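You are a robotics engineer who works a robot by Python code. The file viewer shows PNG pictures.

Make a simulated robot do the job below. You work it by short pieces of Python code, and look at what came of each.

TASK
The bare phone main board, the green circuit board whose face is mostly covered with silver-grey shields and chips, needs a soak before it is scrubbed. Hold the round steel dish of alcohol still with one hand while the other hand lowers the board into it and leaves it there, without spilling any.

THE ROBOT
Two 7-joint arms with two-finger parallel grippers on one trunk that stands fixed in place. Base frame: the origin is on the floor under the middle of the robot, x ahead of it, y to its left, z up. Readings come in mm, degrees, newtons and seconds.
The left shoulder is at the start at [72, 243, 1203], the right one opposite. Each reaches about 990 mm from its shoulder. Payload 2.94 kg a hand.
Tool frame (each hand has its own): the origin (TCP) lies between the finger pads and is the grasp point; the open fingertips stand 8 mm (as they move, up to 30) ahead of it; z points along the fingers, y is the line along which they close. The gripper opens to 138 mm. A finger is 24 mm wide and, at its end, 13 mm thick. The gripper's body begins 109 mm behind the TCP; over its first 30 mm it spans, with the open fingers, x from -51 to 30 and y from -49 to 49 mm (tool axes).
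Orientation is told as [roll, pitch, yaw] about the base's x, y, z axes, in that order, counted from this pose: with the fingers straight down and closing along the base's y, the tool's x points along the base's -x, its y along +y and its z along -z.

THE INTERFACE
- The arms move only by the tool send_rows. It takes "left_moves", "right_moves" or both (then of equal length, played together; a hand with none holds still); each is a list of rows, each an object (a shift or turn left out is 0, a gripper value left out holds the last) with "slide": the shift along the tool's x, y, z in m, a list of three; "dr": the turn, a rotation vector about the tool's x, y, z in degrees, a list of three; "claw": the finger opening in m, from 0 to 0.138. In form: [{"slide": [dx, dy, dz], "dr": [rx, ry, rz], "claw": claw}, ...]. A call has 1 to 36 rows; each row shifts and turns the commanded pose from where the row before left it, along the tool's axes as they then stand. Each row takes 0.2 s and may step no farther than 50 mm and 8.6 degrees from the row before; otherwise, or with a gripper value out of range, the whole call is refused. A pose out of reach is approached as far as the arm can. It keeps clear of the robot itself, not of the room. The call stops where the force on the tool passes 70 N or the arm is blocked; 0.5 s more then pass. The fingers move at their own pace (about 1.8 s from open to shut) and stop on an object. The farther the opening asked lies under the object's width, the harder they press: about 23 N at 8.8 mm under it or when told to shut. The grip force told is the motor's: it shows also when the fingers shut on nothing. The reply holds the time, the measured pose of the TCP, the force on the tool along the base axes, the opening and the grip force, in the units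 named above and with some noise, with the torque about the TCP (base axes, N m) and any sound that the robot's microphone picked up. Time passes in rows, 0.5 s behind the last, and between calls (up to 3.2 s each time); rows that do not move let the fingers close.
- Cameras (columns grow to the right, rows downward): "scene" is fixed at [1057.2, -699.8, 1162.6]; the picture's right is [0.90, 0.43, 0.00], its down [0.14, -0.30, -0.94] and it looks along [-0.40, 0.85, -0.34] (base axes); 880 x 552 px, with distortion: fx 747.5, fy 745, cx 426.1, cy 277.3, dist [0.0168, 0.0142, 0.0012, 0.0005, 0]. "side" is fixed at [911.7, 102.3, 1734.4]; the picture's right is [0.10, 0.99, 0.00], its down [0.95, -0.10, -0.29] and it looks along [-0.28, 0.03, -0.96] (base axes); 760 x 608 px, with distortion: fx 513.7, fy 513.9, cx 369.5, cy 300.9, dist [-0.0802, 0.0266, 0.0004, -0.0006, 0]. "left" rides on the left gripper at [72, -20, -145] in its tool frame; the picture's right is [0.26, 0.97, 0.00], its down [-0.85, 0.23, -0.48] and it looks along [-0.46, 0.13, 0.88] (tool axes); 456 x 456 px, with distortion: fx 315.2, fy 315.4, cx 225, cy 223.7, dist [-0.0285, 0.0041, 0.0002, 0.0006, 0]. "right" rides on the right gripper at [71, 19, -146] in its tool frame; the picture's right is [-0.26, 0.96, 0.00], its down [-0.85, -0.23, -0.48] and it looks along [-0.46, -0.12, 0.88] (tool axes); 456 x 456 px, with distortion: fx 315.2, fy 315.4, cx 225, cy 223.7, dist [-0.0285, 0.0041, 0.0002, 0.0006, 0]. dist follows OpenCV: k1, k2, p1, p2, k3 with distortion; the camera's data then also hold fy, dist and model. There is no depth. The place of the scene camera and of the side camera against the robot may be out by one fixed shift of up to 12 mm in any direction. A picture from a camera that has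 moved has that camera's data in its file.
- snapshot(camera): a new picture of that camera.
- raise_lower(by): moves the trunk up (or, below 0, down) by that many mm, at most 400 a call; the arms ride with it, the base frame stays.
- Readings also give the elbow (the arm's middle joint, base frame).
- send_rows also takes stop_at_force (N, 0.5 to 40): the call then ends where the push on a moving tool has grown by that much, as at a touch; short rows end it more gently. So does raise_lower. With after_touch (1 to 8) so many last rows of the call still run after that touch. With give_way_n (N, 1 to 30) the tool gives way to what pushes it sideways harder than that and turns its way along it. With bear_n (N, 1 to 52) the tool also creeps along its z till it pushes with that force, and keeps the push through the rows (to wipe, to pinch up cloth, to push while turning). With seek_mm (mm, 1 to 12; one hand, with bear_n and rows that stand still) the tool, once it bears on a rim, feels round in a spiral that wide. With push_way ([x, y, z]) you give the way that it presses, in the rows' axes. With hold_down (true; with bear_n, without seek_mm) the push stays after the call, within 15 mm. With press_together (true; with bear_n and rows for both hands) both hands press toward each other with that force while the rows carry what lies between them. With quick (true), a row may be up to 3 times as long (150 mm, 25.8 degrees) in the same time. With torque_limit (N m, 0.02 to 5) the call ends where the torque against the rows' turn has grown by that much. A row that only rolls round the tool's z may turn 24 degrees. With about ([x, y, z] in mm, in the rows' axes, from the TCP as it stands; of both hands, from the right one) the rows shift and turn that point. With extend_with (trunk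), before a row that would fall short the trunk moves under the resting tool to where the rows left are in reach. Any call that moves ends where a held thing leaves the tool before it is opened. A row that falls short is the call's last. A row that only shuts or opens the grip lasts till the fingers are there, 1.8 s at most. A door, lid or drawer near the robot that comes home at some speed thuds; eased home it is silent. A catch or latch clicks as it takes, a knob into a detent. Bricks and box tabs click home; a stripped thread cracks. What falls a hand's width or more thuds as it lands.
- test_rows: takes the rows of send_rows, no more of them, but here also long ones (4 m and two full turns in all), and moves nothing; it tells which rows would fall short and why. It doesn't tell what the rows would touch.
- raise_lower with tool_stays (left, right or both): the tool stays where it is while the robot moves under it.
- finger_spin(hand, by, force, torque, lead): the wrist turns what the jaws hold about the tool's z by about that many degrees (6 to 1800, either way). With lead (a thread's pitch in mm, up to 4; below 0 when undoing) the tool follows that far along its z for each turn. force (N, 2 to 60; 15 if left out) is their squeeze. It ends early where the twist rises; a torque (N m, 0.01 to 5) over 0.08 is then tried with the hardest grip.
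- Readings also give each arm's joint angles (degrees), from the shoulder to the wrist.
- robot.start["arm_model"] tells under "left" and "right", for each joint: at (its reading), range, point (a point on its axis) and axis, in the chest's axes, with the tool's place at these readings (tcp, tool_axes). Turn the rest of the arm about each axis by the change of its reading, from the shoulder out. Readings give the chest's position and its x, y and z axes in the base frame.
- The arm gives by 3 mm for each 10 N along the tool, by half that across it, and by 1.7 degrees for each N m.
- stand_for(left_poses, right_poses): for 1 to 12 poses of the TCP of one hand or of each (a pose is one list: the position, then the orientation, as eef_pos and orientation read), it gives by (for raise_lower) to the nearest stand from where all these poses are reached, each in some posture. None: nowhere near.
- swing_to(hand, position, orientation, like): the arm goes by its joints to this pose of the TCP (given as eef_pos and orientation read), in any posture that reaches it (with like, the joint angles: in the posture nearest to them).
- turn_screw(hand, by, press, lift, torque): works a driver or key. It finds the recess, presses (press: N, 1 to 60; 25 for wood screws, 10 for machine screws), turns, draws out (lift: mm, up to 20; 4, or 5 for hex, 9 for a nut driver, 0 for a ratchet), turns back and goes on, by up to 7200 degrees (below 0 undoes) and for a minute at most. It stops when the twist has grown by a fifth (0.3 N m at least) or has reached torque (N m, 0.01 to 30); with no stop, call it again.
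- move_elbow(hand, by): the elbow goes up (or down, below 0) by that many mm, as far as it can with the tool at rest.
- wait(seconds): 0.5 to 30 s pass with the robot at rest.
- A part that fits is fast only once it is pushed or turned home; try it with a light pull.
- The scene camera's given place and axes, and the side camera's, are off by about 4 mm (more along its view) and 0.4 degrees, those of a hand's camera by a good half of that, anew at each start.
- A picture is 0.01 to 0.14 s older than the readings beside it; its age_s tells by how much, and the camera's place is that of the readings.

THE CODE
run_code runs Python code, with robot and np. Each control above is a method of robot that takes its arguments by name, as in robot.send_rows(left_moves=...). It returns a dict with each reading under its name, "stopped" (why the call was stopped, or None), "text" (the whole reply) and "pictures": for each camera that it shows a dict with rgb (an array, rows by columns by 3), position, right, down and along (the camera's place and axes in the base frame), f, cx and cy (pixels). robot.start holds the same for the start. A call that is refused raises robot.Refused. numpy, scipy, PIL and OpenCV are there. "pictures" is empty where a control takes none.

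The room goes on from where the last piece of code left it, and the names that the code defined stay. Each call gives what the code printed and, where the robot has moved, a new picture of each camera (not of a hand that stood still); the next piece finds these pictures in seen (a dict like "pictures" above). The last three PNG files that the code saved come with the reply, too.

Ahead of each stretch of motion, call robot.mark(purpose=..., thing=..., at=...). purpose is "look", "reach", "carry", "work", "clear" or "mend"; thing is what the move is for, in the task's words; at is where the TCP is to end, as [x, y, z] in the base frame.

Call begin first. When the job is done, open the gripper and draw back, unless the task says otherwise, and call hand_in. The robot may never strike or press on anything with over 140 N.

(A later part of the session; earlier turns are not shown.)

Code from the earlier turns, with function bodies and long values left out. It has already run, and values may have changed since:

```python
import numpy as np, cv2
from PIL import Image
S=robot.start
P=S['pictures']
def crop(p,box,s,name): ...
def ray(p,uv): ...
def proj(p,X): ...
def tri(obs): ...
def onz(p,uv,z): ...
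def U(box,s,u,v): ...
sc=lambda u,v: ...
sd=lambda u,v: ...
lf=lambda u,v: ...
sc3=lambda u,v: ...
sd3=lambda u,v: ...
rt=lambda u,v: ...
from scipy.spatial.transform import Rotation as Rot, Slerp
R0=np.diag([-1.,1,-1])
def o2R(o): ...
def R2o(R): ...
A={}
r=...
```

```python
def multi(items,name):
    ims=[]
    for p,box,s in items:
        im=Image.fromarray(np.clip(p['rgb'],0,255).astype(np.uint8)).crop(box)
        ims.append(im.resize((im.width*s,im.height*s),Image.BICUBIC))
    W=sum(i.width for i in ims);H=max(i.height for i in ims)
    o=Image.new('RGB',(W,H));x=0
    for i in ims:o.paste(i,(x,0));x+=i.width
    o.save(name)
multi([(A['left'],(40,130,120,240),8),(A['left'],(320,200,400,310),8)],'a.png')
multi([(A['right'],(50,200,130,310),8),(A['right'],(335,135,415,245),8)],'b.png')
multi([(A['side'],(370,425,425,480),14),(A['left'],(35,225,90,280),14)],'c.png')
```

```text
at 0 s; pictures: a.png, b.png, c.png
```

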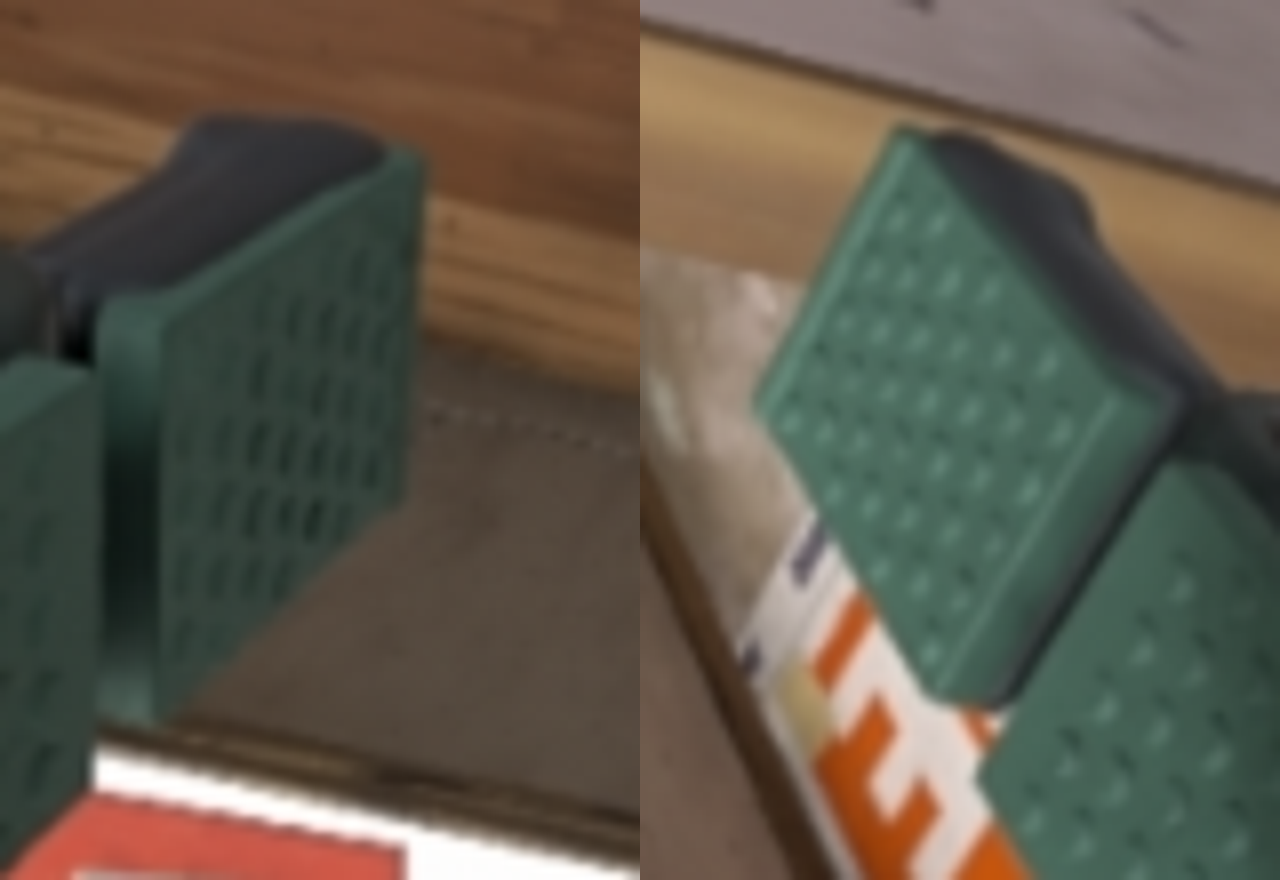

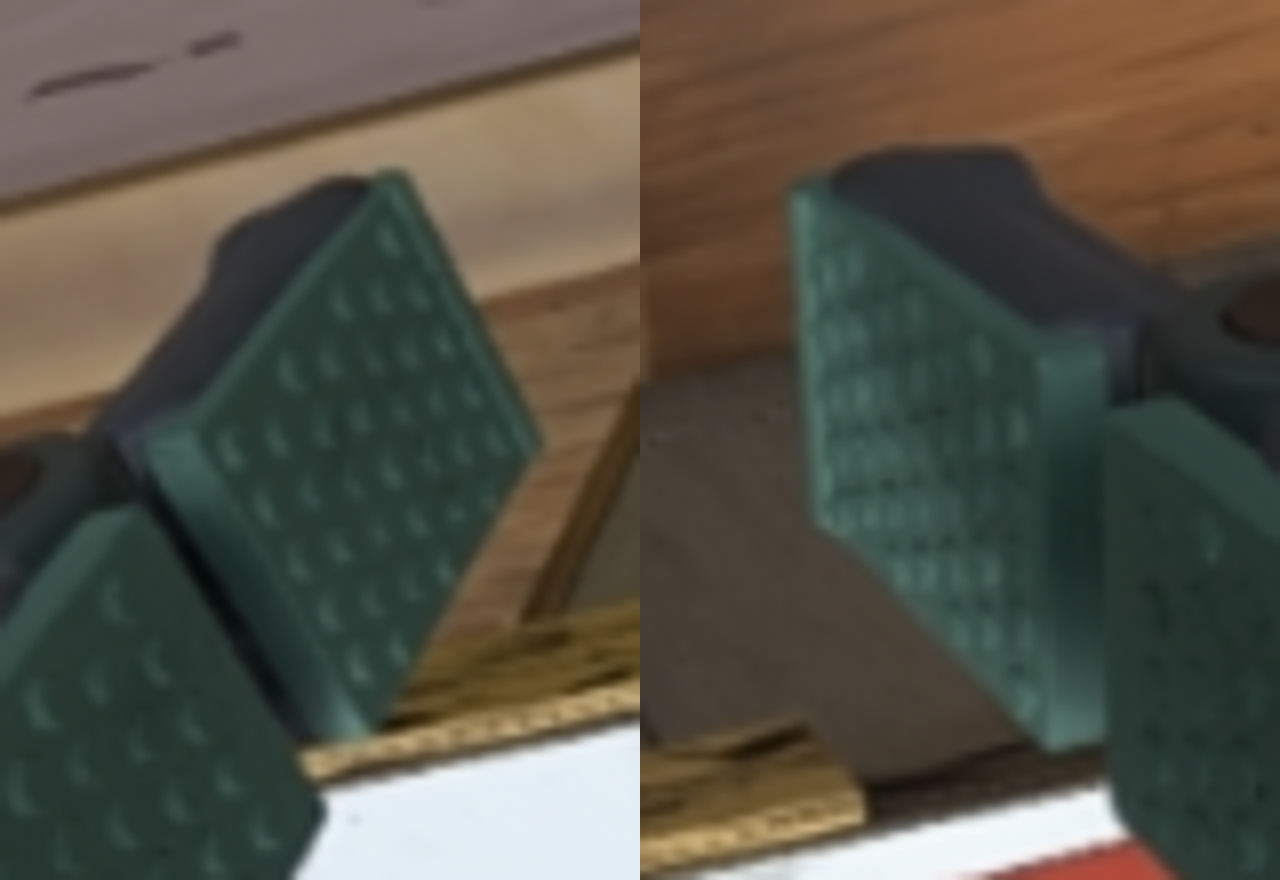

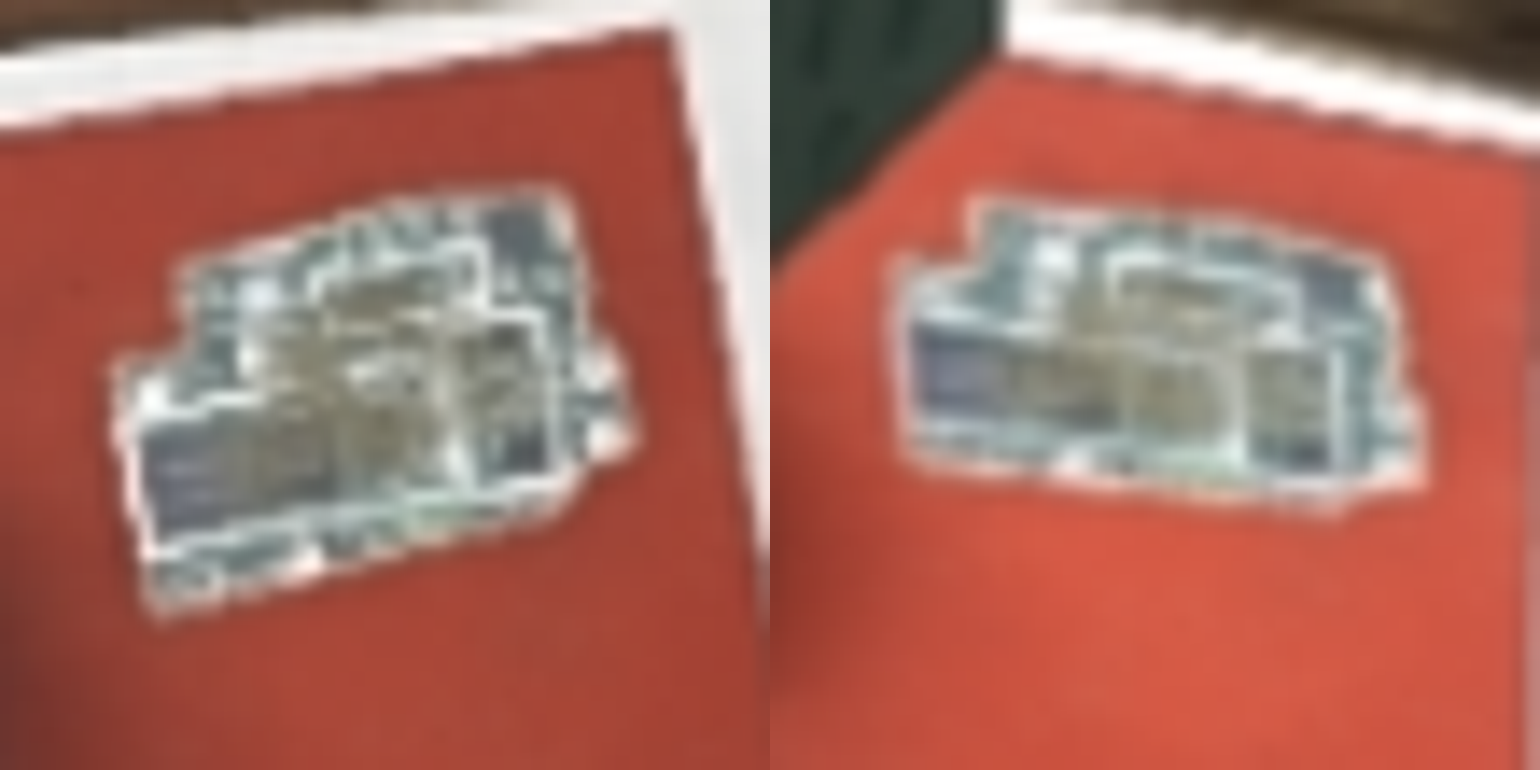

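```python
from scipy.optimize import least_squares
CAMS=['scene','side','left','right']
for c in CAMS: P[c]['name']=c; A[c]['name']=c
def corr(p,v):
    M=np.stack([p['right'],p['down'],p['along']],1)
    q=dict(p); q['position']=np.array(p['position'])+M@v[:3]
    M2=M@Rot.from_rotvec(np.radians(v[3:])).as_matrix()
    q['right'],q['down'],q['along']=M2.T
    return q
def tipw(r,h,sx,sy,z=8,w=None):
    w=r[h+'_opening'] if w is None else w
    return np.array(r[h+'_eef_pos'])+o2R(r[h+'_orientation'])@[sx*12,sy*w/2,z]
ctrl=[ # (pic, uv, X, sigma)
(P['left'],U((40,130),8,427,155),tipw(S,'left',1,-1),1),(P['left'],U((40,130),8,405,505),tipw(S,'left',-1,-1),1),
(P['left'],U((320,200),8,257,126),tipw(S,'left',1,1),1),(P['left'],U((320,200),8,113,410),tipw(S,'left',-1,1),1),
(P['right'],U((50,200),8,405,170),tipw(S,'right',1,-1),1),(P['right'],U((50,200),8,545,445),tipw(S,'right',-1,-1),1),
(P['right'],U((335,135),8,150,188),tipw(S,'right',1,1),1),(P['right'],U((335,135),8,175,525),tipw(S,'right',-1,1),1),
(P['scene'],U((150,0),8,428,1196),tipw(S,'right',1,1),.8),(P['scene'],U((150,0),8,598,1210),tipw(S,'right',-1,1),.8),
(P['scene'],U((20,0),7,581,1257),tipw(S,'right',-1,-1),.8),
(P['scene'],U((410,0),10,570,915),tipw(S,'left',1,1),.6),(P['scene'],U((410,0),10,712,921),tipw(S,'left',-1,1),.6),
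(P['side'],U((0,90),5,350,808),tipw(S,'right',-1,-1),.7),(P['side'],U((460,90),5,612,600),tipw(S,'left',-1,1),.7),
]
sd14=lambda u,v:(P['side'],U((370,425),14,u,v))
lf14=lambda u,v:(P['left'],U((35,225),14,u-770,v))
ties={'mat+':[sc(279,151),sd14(672,27),lf(545,213)],
'mat-':[sc(48,690),sd(97,254),rt(291,248)],
'shelf':[sc(303,67),sd(1063,95),lf(740,237)],
'b1':[sc(347,187),sd14(563,188),lf14(1380,255)],
'b2':[sc(317,287),sd14(177,268),lf14(975,197)],
'b3':[sd14(150,618),lf14(905,460)],
'b4':[sd14(112,362),lf14(890,262)],
'b5':[sd14(638,452),lf14(1423,487)],
'b6':[sd14(555,515),lf14(1338,517)],
'chip':[sc3(442,1200),rt(174,379)],
'chip2':[sc(467,816),rt(293,421),sd(99,531)],
'dot':[sc(432,121),sd(1015,222),lf(657,327)],
'partL':[sc3(277,338),sd3(485,200),(P['left'],(248,213))],
'partL2':[sc3(213,330),sd3(472,143)],
'partL3':[sc3(459,181),sd3(1118,135)],
'spot':[sc3(973,548),sd3(425,826)],
'blue':[sc3(974,569),sd3(371,835)],
}
sig={'scene':[7,7,8,.35,.35,.35],'side':[7,7,8,.35,.35,.35],'left':[2,2,3,.22,.22,.22],'right':[2,2,3,.22,.22,.22]}
def BA():
    names=list(ties); X0=np.array([tri(ties[n])[0] for n in names])
    def f(v):
        C={c:v[6*i:6*i+6] for i,c in enumerate(CAMS)};X=v[24:].reshape(-1,3);res=[]
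        for c in CAMS: res+=list(C[c]/sig[c])
        for p,uv,Xc,s in ctrl: res+=list((proj(corr(p,C[p['name']]),Xc)[0]-uv)/s)
        for n,x in zip(names,X):
            for p,uv in ties[n]: res+=list((proj(corr(p,C[p['name']]),x)[0]-uv)/.6)
        return np.array(res)
    o=least_squares(f,np.r_[np.zeros(24),X0.ravel()],loss='soft_l1',f_scale=2)
    C={c:o.x[6*i:6*i+6] for i,c in enumerate(CAMS)}
    X=dict(zip(names,o.x[24:].reshape(-1,3)))
    for c in CAMS: print(c,C[c].round(2))
    for n in names: print(n,X[n].round(1),[float(np.linalg.norm(proj(corr(p,C[p['name']]),X[n])[0]-uv).round(1)) for p,uv in ties[n]])
    print([ (proj(corr(p,C[p['name']]),Xc)[0]-uv).round(1).tolist() for p,uv,Xc,s in ctrl])
    return C,X
C,X=BA()
multi([(A['scene'],(590,395,700,485),12)],'a.png')
multi([(A['side'],(312,448,376,514),12),(A['right'],(392,250,445,305),12)],'b.png')
```

```text
scene [-2.03  0.49 -9.79  0.28  0.07  0.07]
side [-1.5  11.27  2.52 -0.03 -0.05 -0.05]
left [ 1.8   1.91  2.75 -0.15 -0.03 -0.05]
right [-2.56 -0.27 -1.19 -0.02  0.1  -0.19]
mat+ [881.9 197.6 706.2] [0.2, 0.3, 0.3]
mat- [894.7 -61.2 705.4] [0.2, 0.5, 0.2]
shelf [875.6 256.1 704. ] [0.3, 0.6, 0.2]
b1 [903.1 178.5 709.5] [0.6, 0.5, 0.7]
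b2 [908.  124.8 708.5] [0.1, 0.3, 0.1]
b3 [953.1 116.3 710.1] [0.2, 0.2]
b4 [919.2 114.9 711.6] [0.0, 0.0]
b5 [938.5 185.2 709.7] [0.0, 0.0]
b6 [945.9 173.6 710.1] [0.5, 0.5]
chip [ 945.5 -110.4  705.2] [0.0, 0.0]
chip2 [980.  -65.6 704.9] [0.1, 0.1, 0.3]
dot [915.  234.8 705.5] [0.0, 0.1, 0.1]
partL [712.6 441.9 810.9] [0.4, 0.2, 0.3]
partL2 [675.  441.4 810.6] [0.0, 0.0]
partL3 [712.4 868.6 812.4] [0.2, 0.2]
spot [1071.6  349.2  780.9] [0.0, 0.0]
blue [1072.8  316.6  782.9] [0.2, 0.2]
[[0.5, -0.0], [-0.1, 0.0], [0.2, -0.0], [-0.4, 0.3], [-0.2, 0.1], [0.2, 0.5], [-0.3, -0.4], [-0.1, -0.1], [-0.1, -0.1], [-0.6, -0.0], [0.4, 0.0], [0.1, -0.1], [-0.2, -0.1], [0.0, 0.3], [0.1, 0.2]]
at 0 s; pictures: a.png, b.png
```

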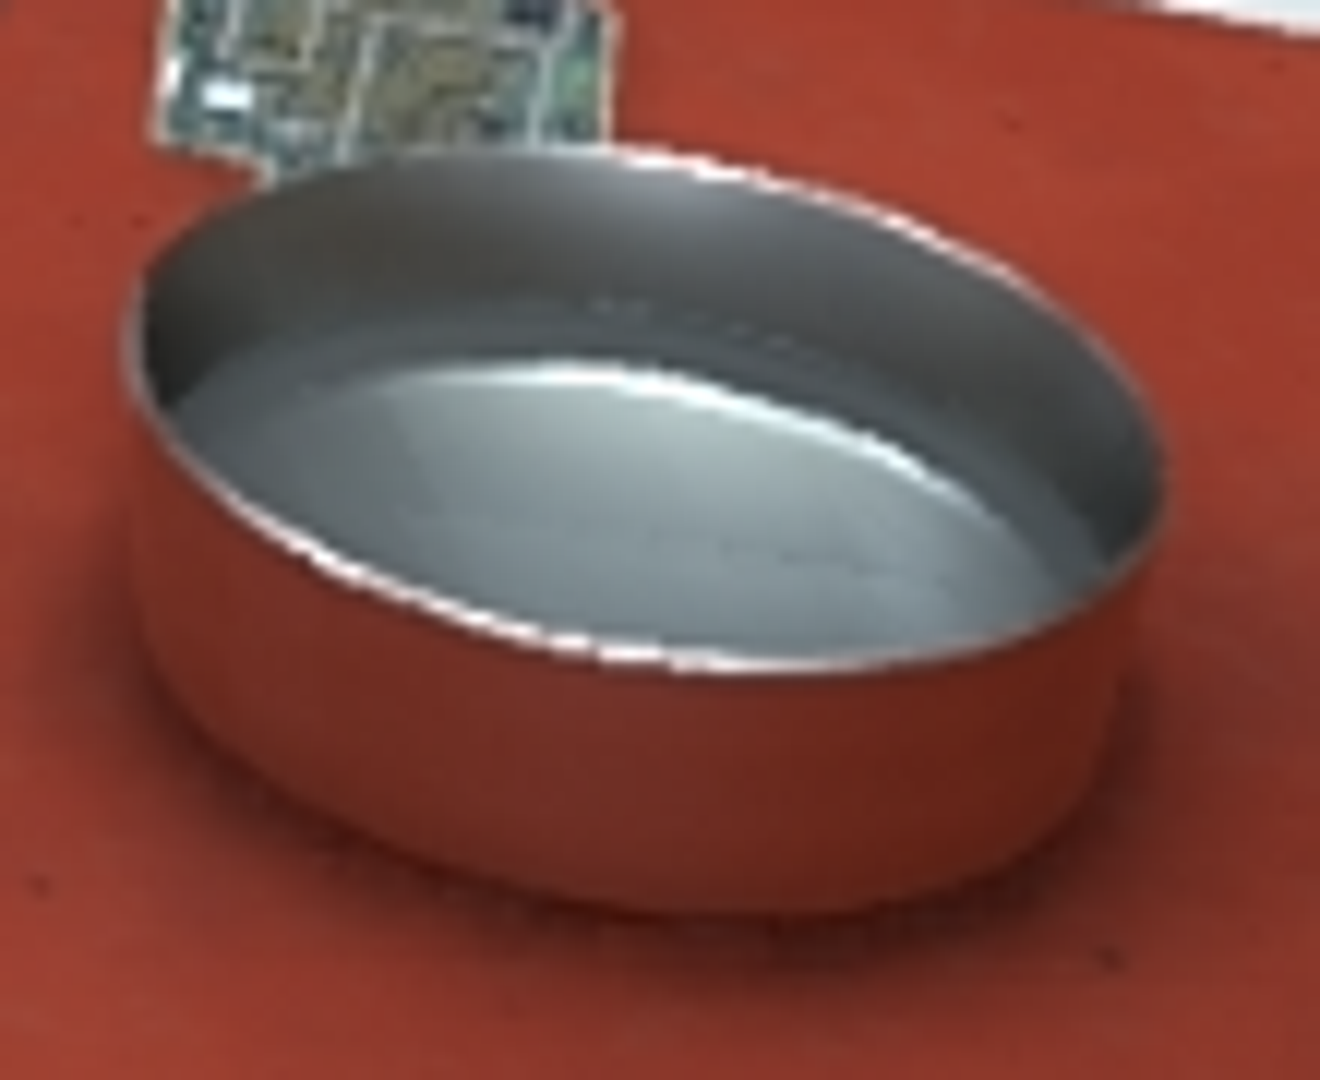

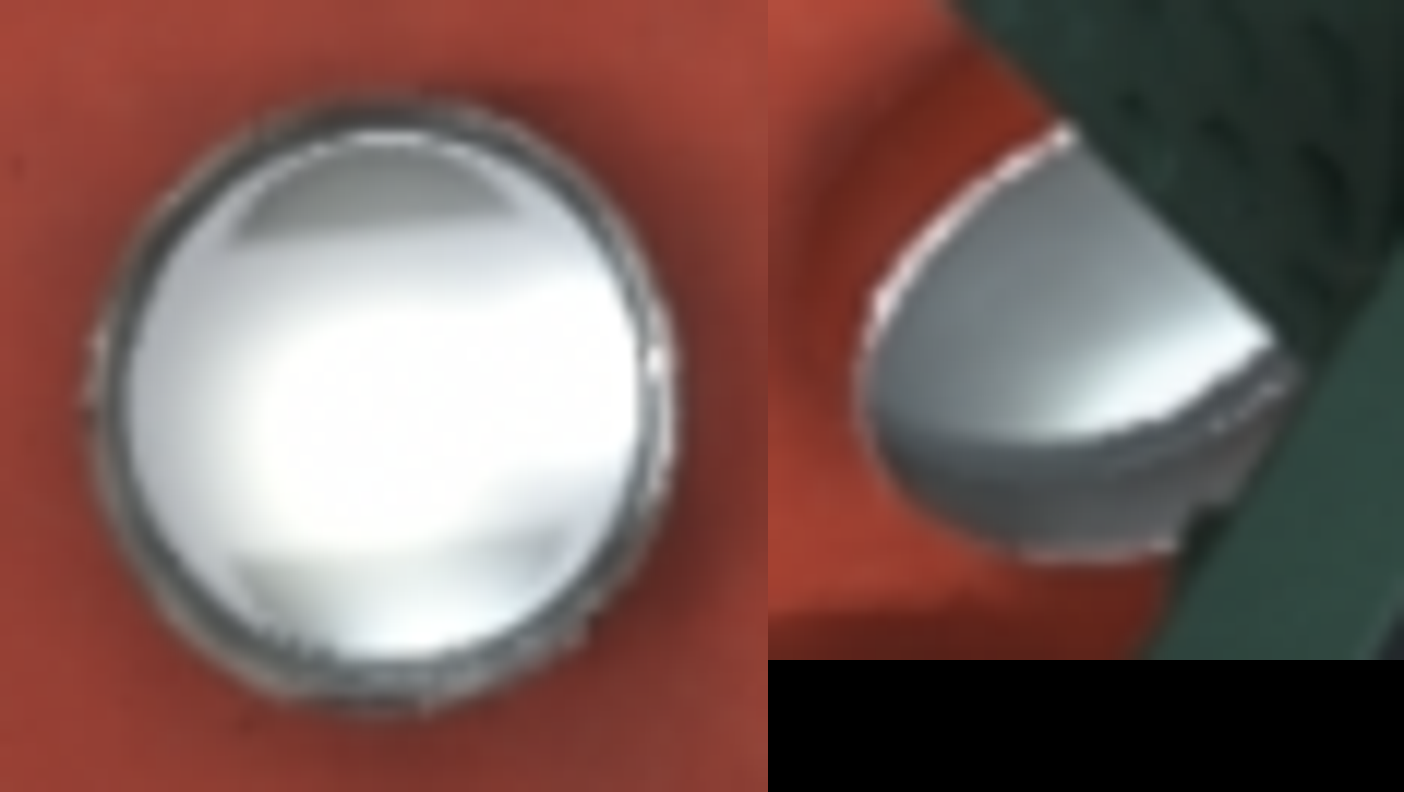

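```python
cc=lambda p,n=None: corr(p,C[n or p['name']])
rim=[(cc(P['scene']),U((590,395),12,*uv)) for uv in [(132,340),(220,220),(400,155),(620,155),(850,208),(1020,288),(1165,480),(1090,598),(850,665),(620,651),(440,607),(240,510)]]
rim+=[(cc(P['side']),U((312,448),12,*uv)) for uv in [(97,370),(210,160),(380,100),(560,170),(666,400),(590,615),(380,708),(190,630)]]
rim+=[(cc(P['right']),U((392,250),12,uv[0]-768,uv[1])) for uv in [(1060,135),(930,235),(862,400),(1090,556)]]
def fitcirc(obs,v0):
    f=lambda v:[np.linalg.norm(onz(p,uv,v[2])[:2]-v[:2])-v[3] for p,uv in obs]
    o=least_squares(f,v0);return o.x,o.fun
D,res=fitcirc(rim,[962,49,735,48]);print(D,res.round(1))
for uv in [(250,745),(500,870),(750,912),(1000,845)]:
    print('base r',np.linalg.norm(onz(cc(P['scene']),U((590,395),12,*uv),706.5)[:2]-D[:2]))
for uv in [(420,372),(600,368),(870,432),(1000,520)]:
    print('floor r',[np.linalg.norm(onz(cc(P['scene']),U((590,395),12,*uv),z)[:2]-D[:2]).round(1) for z in (707,708,710)])
for uv in [(130,400),(380,130),(640,400),(380,660)]:
    print('floor r side',np.linalg.norm(onz(cc(P['side']),U((312,448),12,*uv),708)[:2]-D[:2]).round(1))
for uv in [(610,303),(780,340)]:
    print('liq r',[np.linalg.norm(onz(cc(P['scene']),U((590,395),12,*uv),z)[:2]-D[:2]).round(1) for z in (714,716,718)])
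def top(p,z,x0,x1,y0,y1,s=8,grid=10):
    xs=x0+(np.arange(int((x1-x0)*s))+.5)/s; ys=y0+(np.arange(int((y1-y0)*s))+.5)/s
    XX,YY=np.meshgrid(xs,ys,indexing='ij')
    uv=proj(p,np.stack([XX.ravel(),YY.ravel(),np.full(XX.size,z)],1)).reshape(XX.shape+(2,)).astype(np.float32)
    im=cv2.remap(np.clip(p['rgb'],0,255).astype(np.uint8),uv[...,0],uv[...,1],cv2.INTER_CUBIC)
    for x in range(int(np.ceil(x0/grid))*grid,int(x1),grid):
        cv2.putText(im,str(x),(0,int((x-x0)*s)+4),0,.4,(255,255,0),1)
        for y in range(int(np.ceil(y0/grid))*grid,int(y1),grid):
            cv2.circle(im,(int((y-y0)*s),int((x-x0)*s)),1,(255,255,0),-1)
            cv2.putText(im,str(y),(int((y-y0)*s)-10,10),0,.4,(255,255,0),1)
    return im
Image.fromarray(np.hstack([top(cc(A[c]),709,885,970,105,195,6) for c in ('side','left','scene')])).save('a.png')
# finger geometry from the scene picture (plane x = tcp+ offset)
def onx(p,uv,x):
    o,d=ray(p,uv);return o+d*(x-o[0])/d[0]
def ony(p,uv,y):
    o,d=ray(p,uv);return o+d*(y-o[1])/d[1]
pr=np.array(S['right_eef_pos'])
for half in (14,16,18):
    print(half,[(onx(cc(P['scene']),uv,pr[0]+half)-pr).round(1) for uv in [U((150,0),8,648,868),U((20,0),7,432,926),U((150,0),8,620,503),U((20,0),7,358,528)]])
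print('pad top',(ony(cc(P['scene']),U((150,0),8,410,905),pr[1]+69)-pr).round(1),(ony(cc(P['scene']),U((150,0),8,403,845),pr[1]+69)-pr).round(1),(ony(cc(P['scene']),U((150,0),8,378,545),pr[1]+69)-pr).round(1))
print('link',[(onx(cc(P['scene']),U((20,0),7,*uv),pr[0]+12)-pr).round(1) for uv in [(628,208),(425,510)]])
```

```text
[967.27205029  45.8360613  736.95442721  45.01760347] [ 0.3 -0.5  0.8  0.7  0.2  0.1  0.3  0.3  0.2 -0.2  0.   0.7 -1.4 -0.5
 -0.3 -1.1 -1.   0.1 -0.1 -1.   0.9  0.6  0.5  0.5]
base r 37.15734878906793
base r 35.25185297259901
base r 36.743998879511494
base r 38.0524172147592
floor r [np.float64(55.0), np.float64(53.4), np.float64(50.1)]
floor r [np.float64(57.5), np.float64(55.7), np.float64(52.1)]
floor r [np.float64(57.3), np.float64(55.7), np.float64(52.4)]
floor r [np.float64(52.5), np.float64(51.2), np.float64(48.5)]
floor r side 40.8
floor r side 39.9
floor r side 39.8
floor r side 40.5
liq r [np.float64(58.1), np.float64(54.4), np.float64(50.8)]
liq r [np.float64(57.2), np.float64(53.7), np.float64(50.1)]
14 [array([14. , 81.3, 29.3]), array([ 14. , -83.5,  29.3]), array([14. , 82. , 69.2]), array([ 14. , -84.9,  68.9])]
16 [array([16. , 78.9, 29.6]), array([ 16. , -85.2,  29.6]), array([16. , 79.5, 69.4]), array([ 16. , -86.6,  69.1])]
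18 [array([18. , 76.4, 30. ]), array([ 18. , -86.9,  30. ]), array([18. , 77.1, 69.5]), array([ 18. , -88.3,  69.3])]
pad top [-10.2  69.   25.2] [-10.3  69.   31.9] [-9.6 69.  64.7]
link [array([ 12. , -43.5,  98.8]), array([ 12. , -74.8,  70. ])]
at 0 s; pictures: a.png
```

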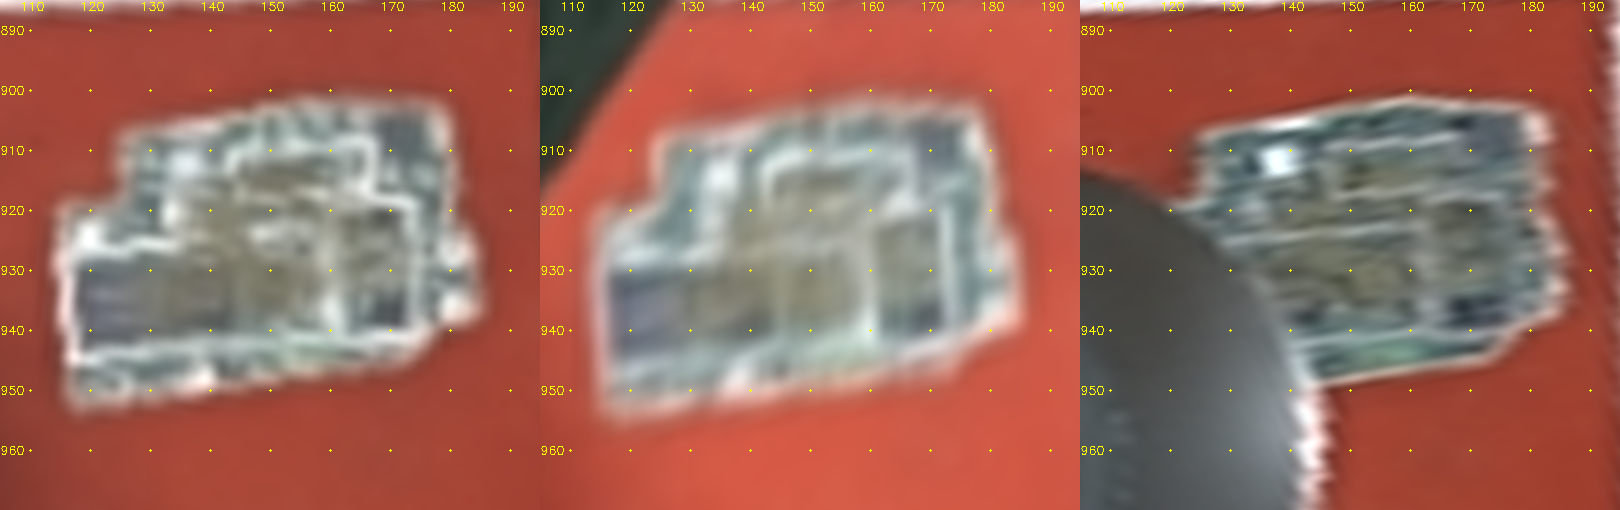

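```python
AM=S['arm_model']
def fk(h,q,cp,cR):
    m=AM[h];R=np.eye(3);t=np.zeros(3);pts=[]
    for i in range(7):
        a=np.array(m['axis'][i]);a=a/np.linalg.norm(a);p=np.array(m['point'][i])
        pts.append(R@p+t)
        Ri=Rot.from_rotvec(a*np.radians(q[i]-m['at'][i])).as_matrix()
        t=R@(p-Ri@p)+t;R=R@Ri
    tcp=R@np.array(m['tcp'])+t;T=R@np.array(m['tool_axes']).T
    return cp+cR@tcp,cR@T,np.array([cp+cR@p for p in pts])
cp=np.array(S['chest position']);cR=np.array(S['chest axes']).T
print(fk('left',S['left_joint angles'],cp,cR))
for e in (2,10,20,30,40,60):
    q=list(S['left_joint angles']);q[3]=e
    pts=fk('left',q,cp,cR)[2];print(e,np.linalg.norm(pts[5]-pts[1]).round(1))
import time;t0=time.time()
def lim(z,by):
    lo,hi=650,950
    for i in range(7):
        m=(lo+hi)/2
        b=robot.stand_for(left_poses=[[m,243,z,0,0,-60]])['by']
        if b is not None and b>=by: lo=m
        else: hi=m
    return lo
for z in (850,750,650):
    print(z,[(by,round(lim(z,by))) for by in (0,-100,-200,-300,-400)],time.time()-t0)
```

```text
(array([ 600.64059598,  376.53736181, 1058.18937297]), array([[-1.00000244e+00, -9.14926358e-04, -4.31559202e-04],
       [-9.62898966e-04,  1.00000034e+00, -6.93411618e-04],
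       [ 4.31266001e-04, -5.86888062e-04, -1.00000225e+00]]), array([[  48.58058   ,  174.09611   , 1186.12219   ],
       [  71.69751827,  242.29249038, 1202.72406184],
       [ 128.26853039,  337.71539427, 1220.67659966],
       [ 286.63858134,  543.58046876, 1267.69975688],
       [ 386.90916745,  490.68904334, 1286.91174186],
       [ 600.78747453,  376.70995819, 1315.20952221],
       [ 600.76312166,  376.61582861, 1260.13319516]]))
2 725.1
10 731.5
20 734.5
30 731.9
40 723.8
60 691.1
850 [(0, 657), (-100, 692), (-200, 723), (-300, 849), (-400, 849)] 3.6906349658966064
750 [(0, 650), (-100, 685), (-200, 732), (-300, 873), (-400, 873)] 7.3019185066223145
650 [(0, 650), (-100, 662), (-200, 725), (-300, 884), (-400, 884)] 11.334202766418457
at 0 s; pictures: scene, side
```

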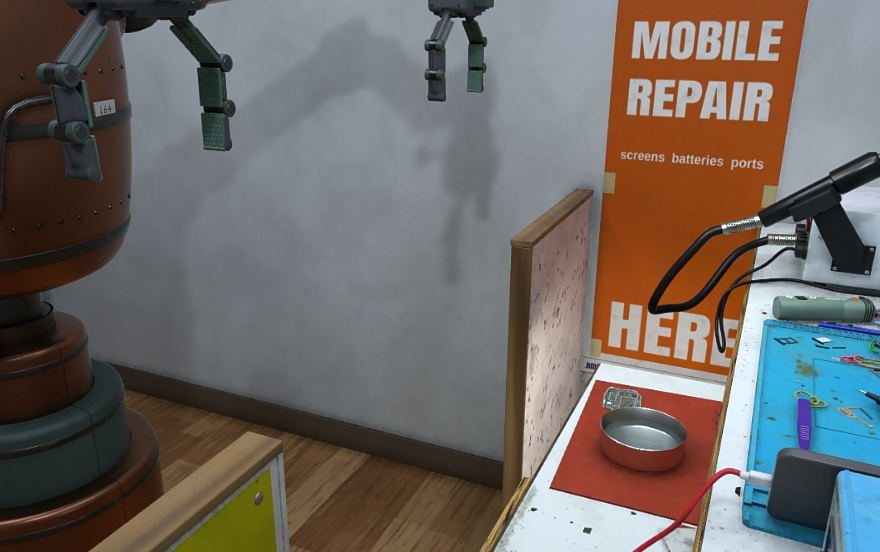

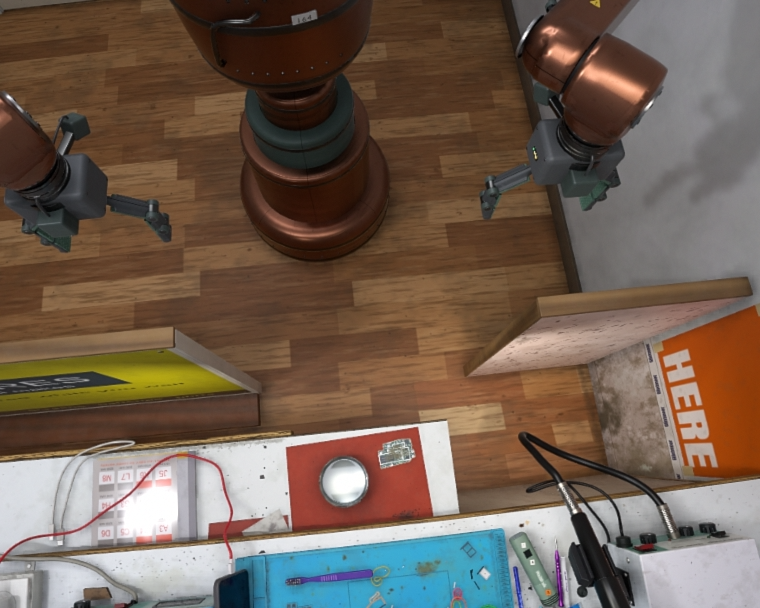

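```python
def rowsof(p0,Ra,poses,claws=None):
    out=[];p=np.array(p0,float);R=Ra
    for i,(p1,R1) in enumerate(poses):
        r={'slide':(R.T@(np.array(p1)-p)/1000).tolist(),'dr':np.degrees(Rot.from_matrix(R.T@R1).as_rotvec()).tolist()}
        if claws is not None and claws[i] is not None: r['claw']=float(claws[i])/1000
        out.append(r);p=np.array(p1,float);R=R1
    return out
pL=np.array(S['left_eef_pos']);RL=o2R(S['left_orientation'])
for x in (730,760,780,795,810):
    print(x,robot.test_rows(left_moves=rowsof(pL,RL,[([x,243,950],o2R([0,0,-60]))]))['text'])
for p,o in (([925,150,735],[0,0,-82]),([967,46,740],[0,0,-82]),([967,46,790],[0,0,-82]),([967,46,740],[0,-10,-30])):
    print(p,o,robot.test_rows(left_moves=rowsof(pL,RL,[(p,o2R(o))])))
```

```text
730 every row is in reach
760 every row is in reach
780 every row is in reach
795 every row is in reach
810 every row is in reach
[925, 150, 735] [0, 0, -82] {'stopped': None, 'text': 'left hand would fall short: row 1 (row 1: the arm is stretched; short by 195.0 mm and 31.0 degrees; the last pose is in reach with the trunk moved by -350.0 mm; with extend_with the robot looks for a place from which the rows are in reach)', 'left hand would fall short': 'row 1 (row 1: the arm is stretched; short by 195.0 mm and 31.0 degrees; the last pose is in reach with the trunk moved by -350.0 mm; with extend_with the robot looks for a place from which the rows are in reach)', 'pictures': {}}
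[967, 46, 740] [0, 0, -82] {'stopped': None, 'text': 'left hand would fall short: row 1 (row 1: the arm is stretched; short by 264.0 mm and 37.0 degrees; no clear posture reaches the last pose from here; with extend_with the robot looks for a place from which the rows are in reach)', 'left hand would fall short': 'row 1 (row 1: the arm is stretched; short by 264.0 mm and 37.0 degrees; no clear posture reaches the last pose from here; with extend_with the robot looks for a place from which the rows are in reach)', 'pictures': {}}
[967, 46, 790] [0, 0, -82] {'stopped': None, 'text': 'left hand would fall short: row 1 (row 1: the arm is stretched; short by 250.0 mm and 36.0 degrees; no clear posture reaches the last pose from here; with extend_with the robot looks for a place from which the rows are in reach)', 'left hand would fall short': 'row 1 (row 1: the arm is stretched; short by 250.0 mm and 36.0 degrees; no clear posture reaches the last pose from here; with extend_with the robot looks for a place from which the rows are in reach)', 'pictures': {}}
[967, 46, 740] [0, -10, -30] {'stopped': None, 'text': 'left hand would fall short: row 1 (row 1: the arm is stretched; short by 228.0 mm and 13.0 degrees; no clear posture reaches the last pose from here; with extend_with the robot looks for a place from which the rows are in reach)', 'left hand would fall short': 'row 1 (row 1: the arm is stretched; short by 228.0 mm and 13.0 degrees; no clear posture reaches the last pose from here; with extend_with the robot looks for a place from which the rows are in reach)', 'pictures': {}}
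at 0 s; pictures: scene, side
```

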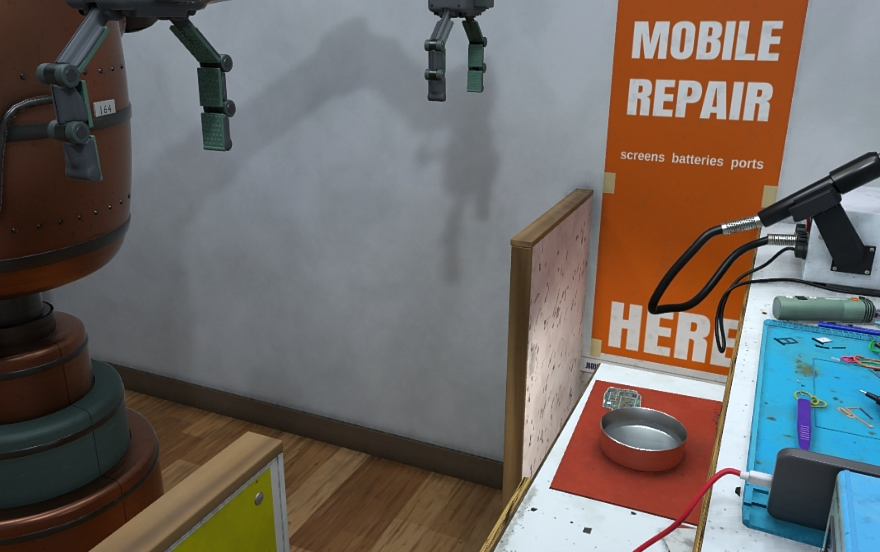

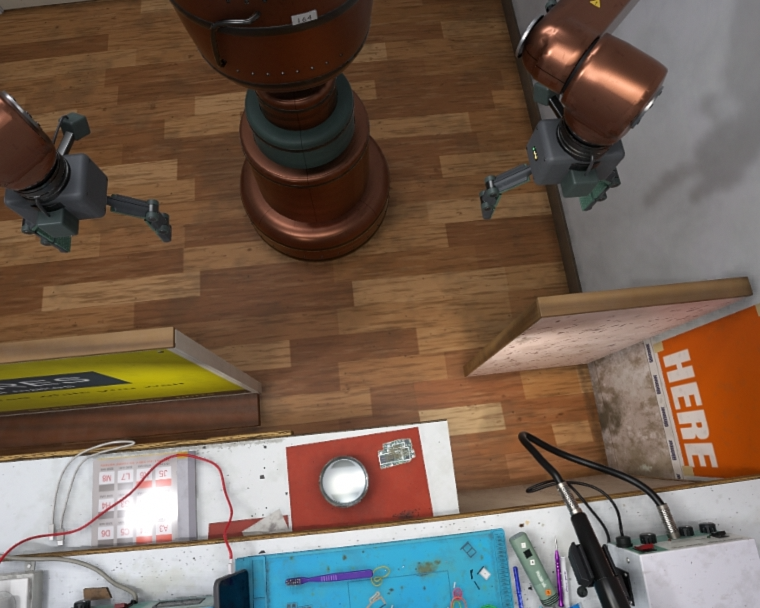

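```python
import re
def ask(h,p,o):
    t=robot.test_rows(**{h+'_moves':rowsof(S[h+'_eef_pos'],o2R(S[h+'_orientation']),[(p,o2R(o))])})['text']
    m=re.search(r'moved by (-?[\d.]+)',t)
    return m.group(1) if m else ('ok' if 'every' in t else 'no')
for pit in (0,-8,-12,-16,-20,-25):
    print(pit,'board',ask('left',[925,150,737],[0,pit,-82]),'dish',[(y,ask('left',[965,47,742],[0,pit,y]),ask('left',[965,47,780],[0,pit,y])) for y in (-15,-40)])
print([(x,ask('left',[x,150,737],[0,0,-82])) for x in (900,920,930,940,950,960,980)])
```

```text
0 board -350.0 dish [(-15, 'no', 'no'), (-40, 'no', 'no')]
-8 board -350.0 dish [(-15, 'no', 'no'), (-40, 'no', 'no')]
-12 board -300.0 dish [(-15, '-350.0', 'no'), (-40, 'no', 'no')]
-16 board -300.0 dish [(-15, '-300.0', '-350.0'), (-40, '-350.0', '-350.0')]
-20 board -300.0 dish [(-15, '-250.0', '-300.0'), (-40, '-300.0', '-300.0')]
-25 board -300.0 dish [(-15, '-350.0', '-250.0'), (-40, '-250.0', '-250.0')]
[(900, '-300.0'), (920, '-350.0'), (930, '-350.0'), (940, 'no'), (950, 'no'), (960, 'no'), (980, 'no')]
at 0 s; pictures: scene, side
```

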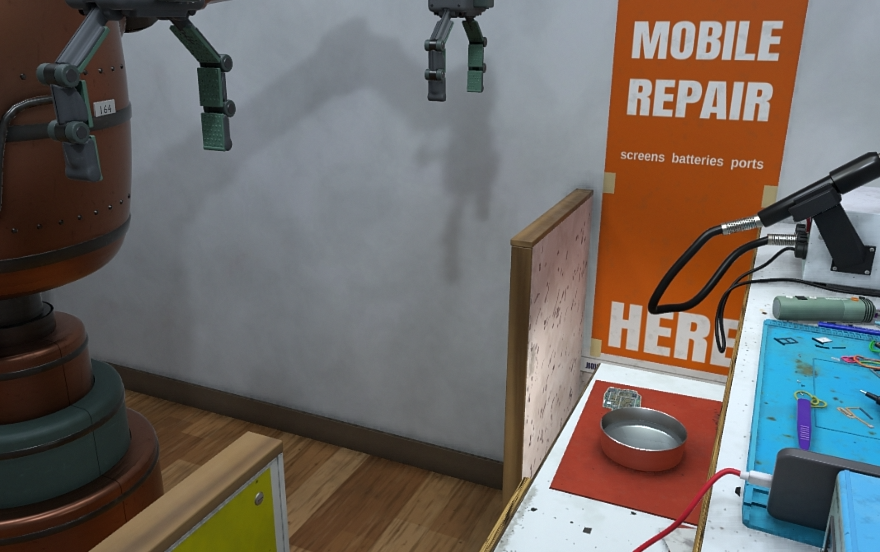

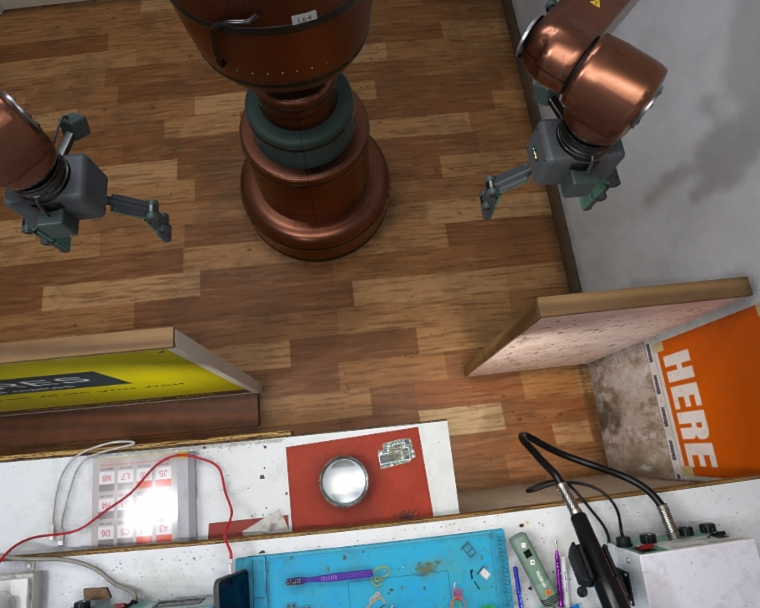

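```python
robot.mark(purpose='reach',thing='phone main board and steel dish',at=[601,377,858])
r=robot.raise_lower(by=-200)
print(r['text'])
if r['stopped'] is None:
    r=robot.raise_lower(by=-150,tool_stays='both')
    print(r['text'])
```

```text
time: 3.2
left_eef_pos: [601.8, 377.0, 857.7]
left_orientation: [0.0, -0.3, 0.1]
left_contact_force: [0.2, -0.2, 0.7]
left_wrist_torque: [0.0, 0.02, 0.01]
left_opening: 138.1
left_gripper_force: 0.0
left_joint angles: [71.9, 84.1, -34.4, 115.4, 100.6, -104.9, 51.0]
left_elbow: [317.3, 575.3, 1020.4]
right_eef_pos: [589.8, -238.1, 858.6]
right_orientation: [0.0, -0.2, -0.1]
right_contact_force: [-0.3, -0.7, -0.2]
right_wrist_torque: [0.01, 0.0, 0.03]
right_opening: 138.1
right_gripper_force: 0.1
right_joint angles: [84.9, 69.3, -45.5, 99.5, -86.3, 107.3, -130.2]
right_elbow: [403.5, -511.5, 1009.6]
trunk travel left (down, up): [-159.0, 576.0]
chest position: [96.1, -0.4, 987.5]
chest axes: [[0.9644, 0.0, -0.2645], [0.0, 1.0, -0.0001], [0.2645, 0.0001, 0.9644]]
time: 6.2
left_eef_pos: [601.5, 377.2, 858.0]
left_orientation: [0.0, -0.3, 0.1]
left_contact_force: [-0.1, -0.3, -0.4]
left_wrist_torque: [0.02, -0.02, -0.05]
left_opening: 138.1
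left_gripper_force: 0.0
left_joint angles: [111.0, 97.7, -43.0, 115.3, 120.8, -115.1, 54.9]
left_elbow: [347.7, 573.2, 953.2]
right_eef_pos: [589.6, -239.2, 858.5]
right_orientation: [0.0, -0.1, -0.1]
right_contact_force: [-0.8, -0.4, 0.3]
right_wrist_torque: [0.02, 0.01, -0.02]
right_opening: 138.1
right_gripper_force: 0.1
right_joint angles: [120.4, 80.4, -54.7, 101.3, -68.1, 115.2, -124.0]
right_elbow: [449.1, -514.1, 961.6]
trunk travel left (down, up): [-9.0, 726.0]
chest position: [165.4, 0.4, 838.9]
chest axes: [[0.8878, 0.0, -0.4603], [0.0, 1.0, -0.0001], [0.4603, 0.0001, 0.8878]]
at 6 s; pictures: scene, right, left, side
```

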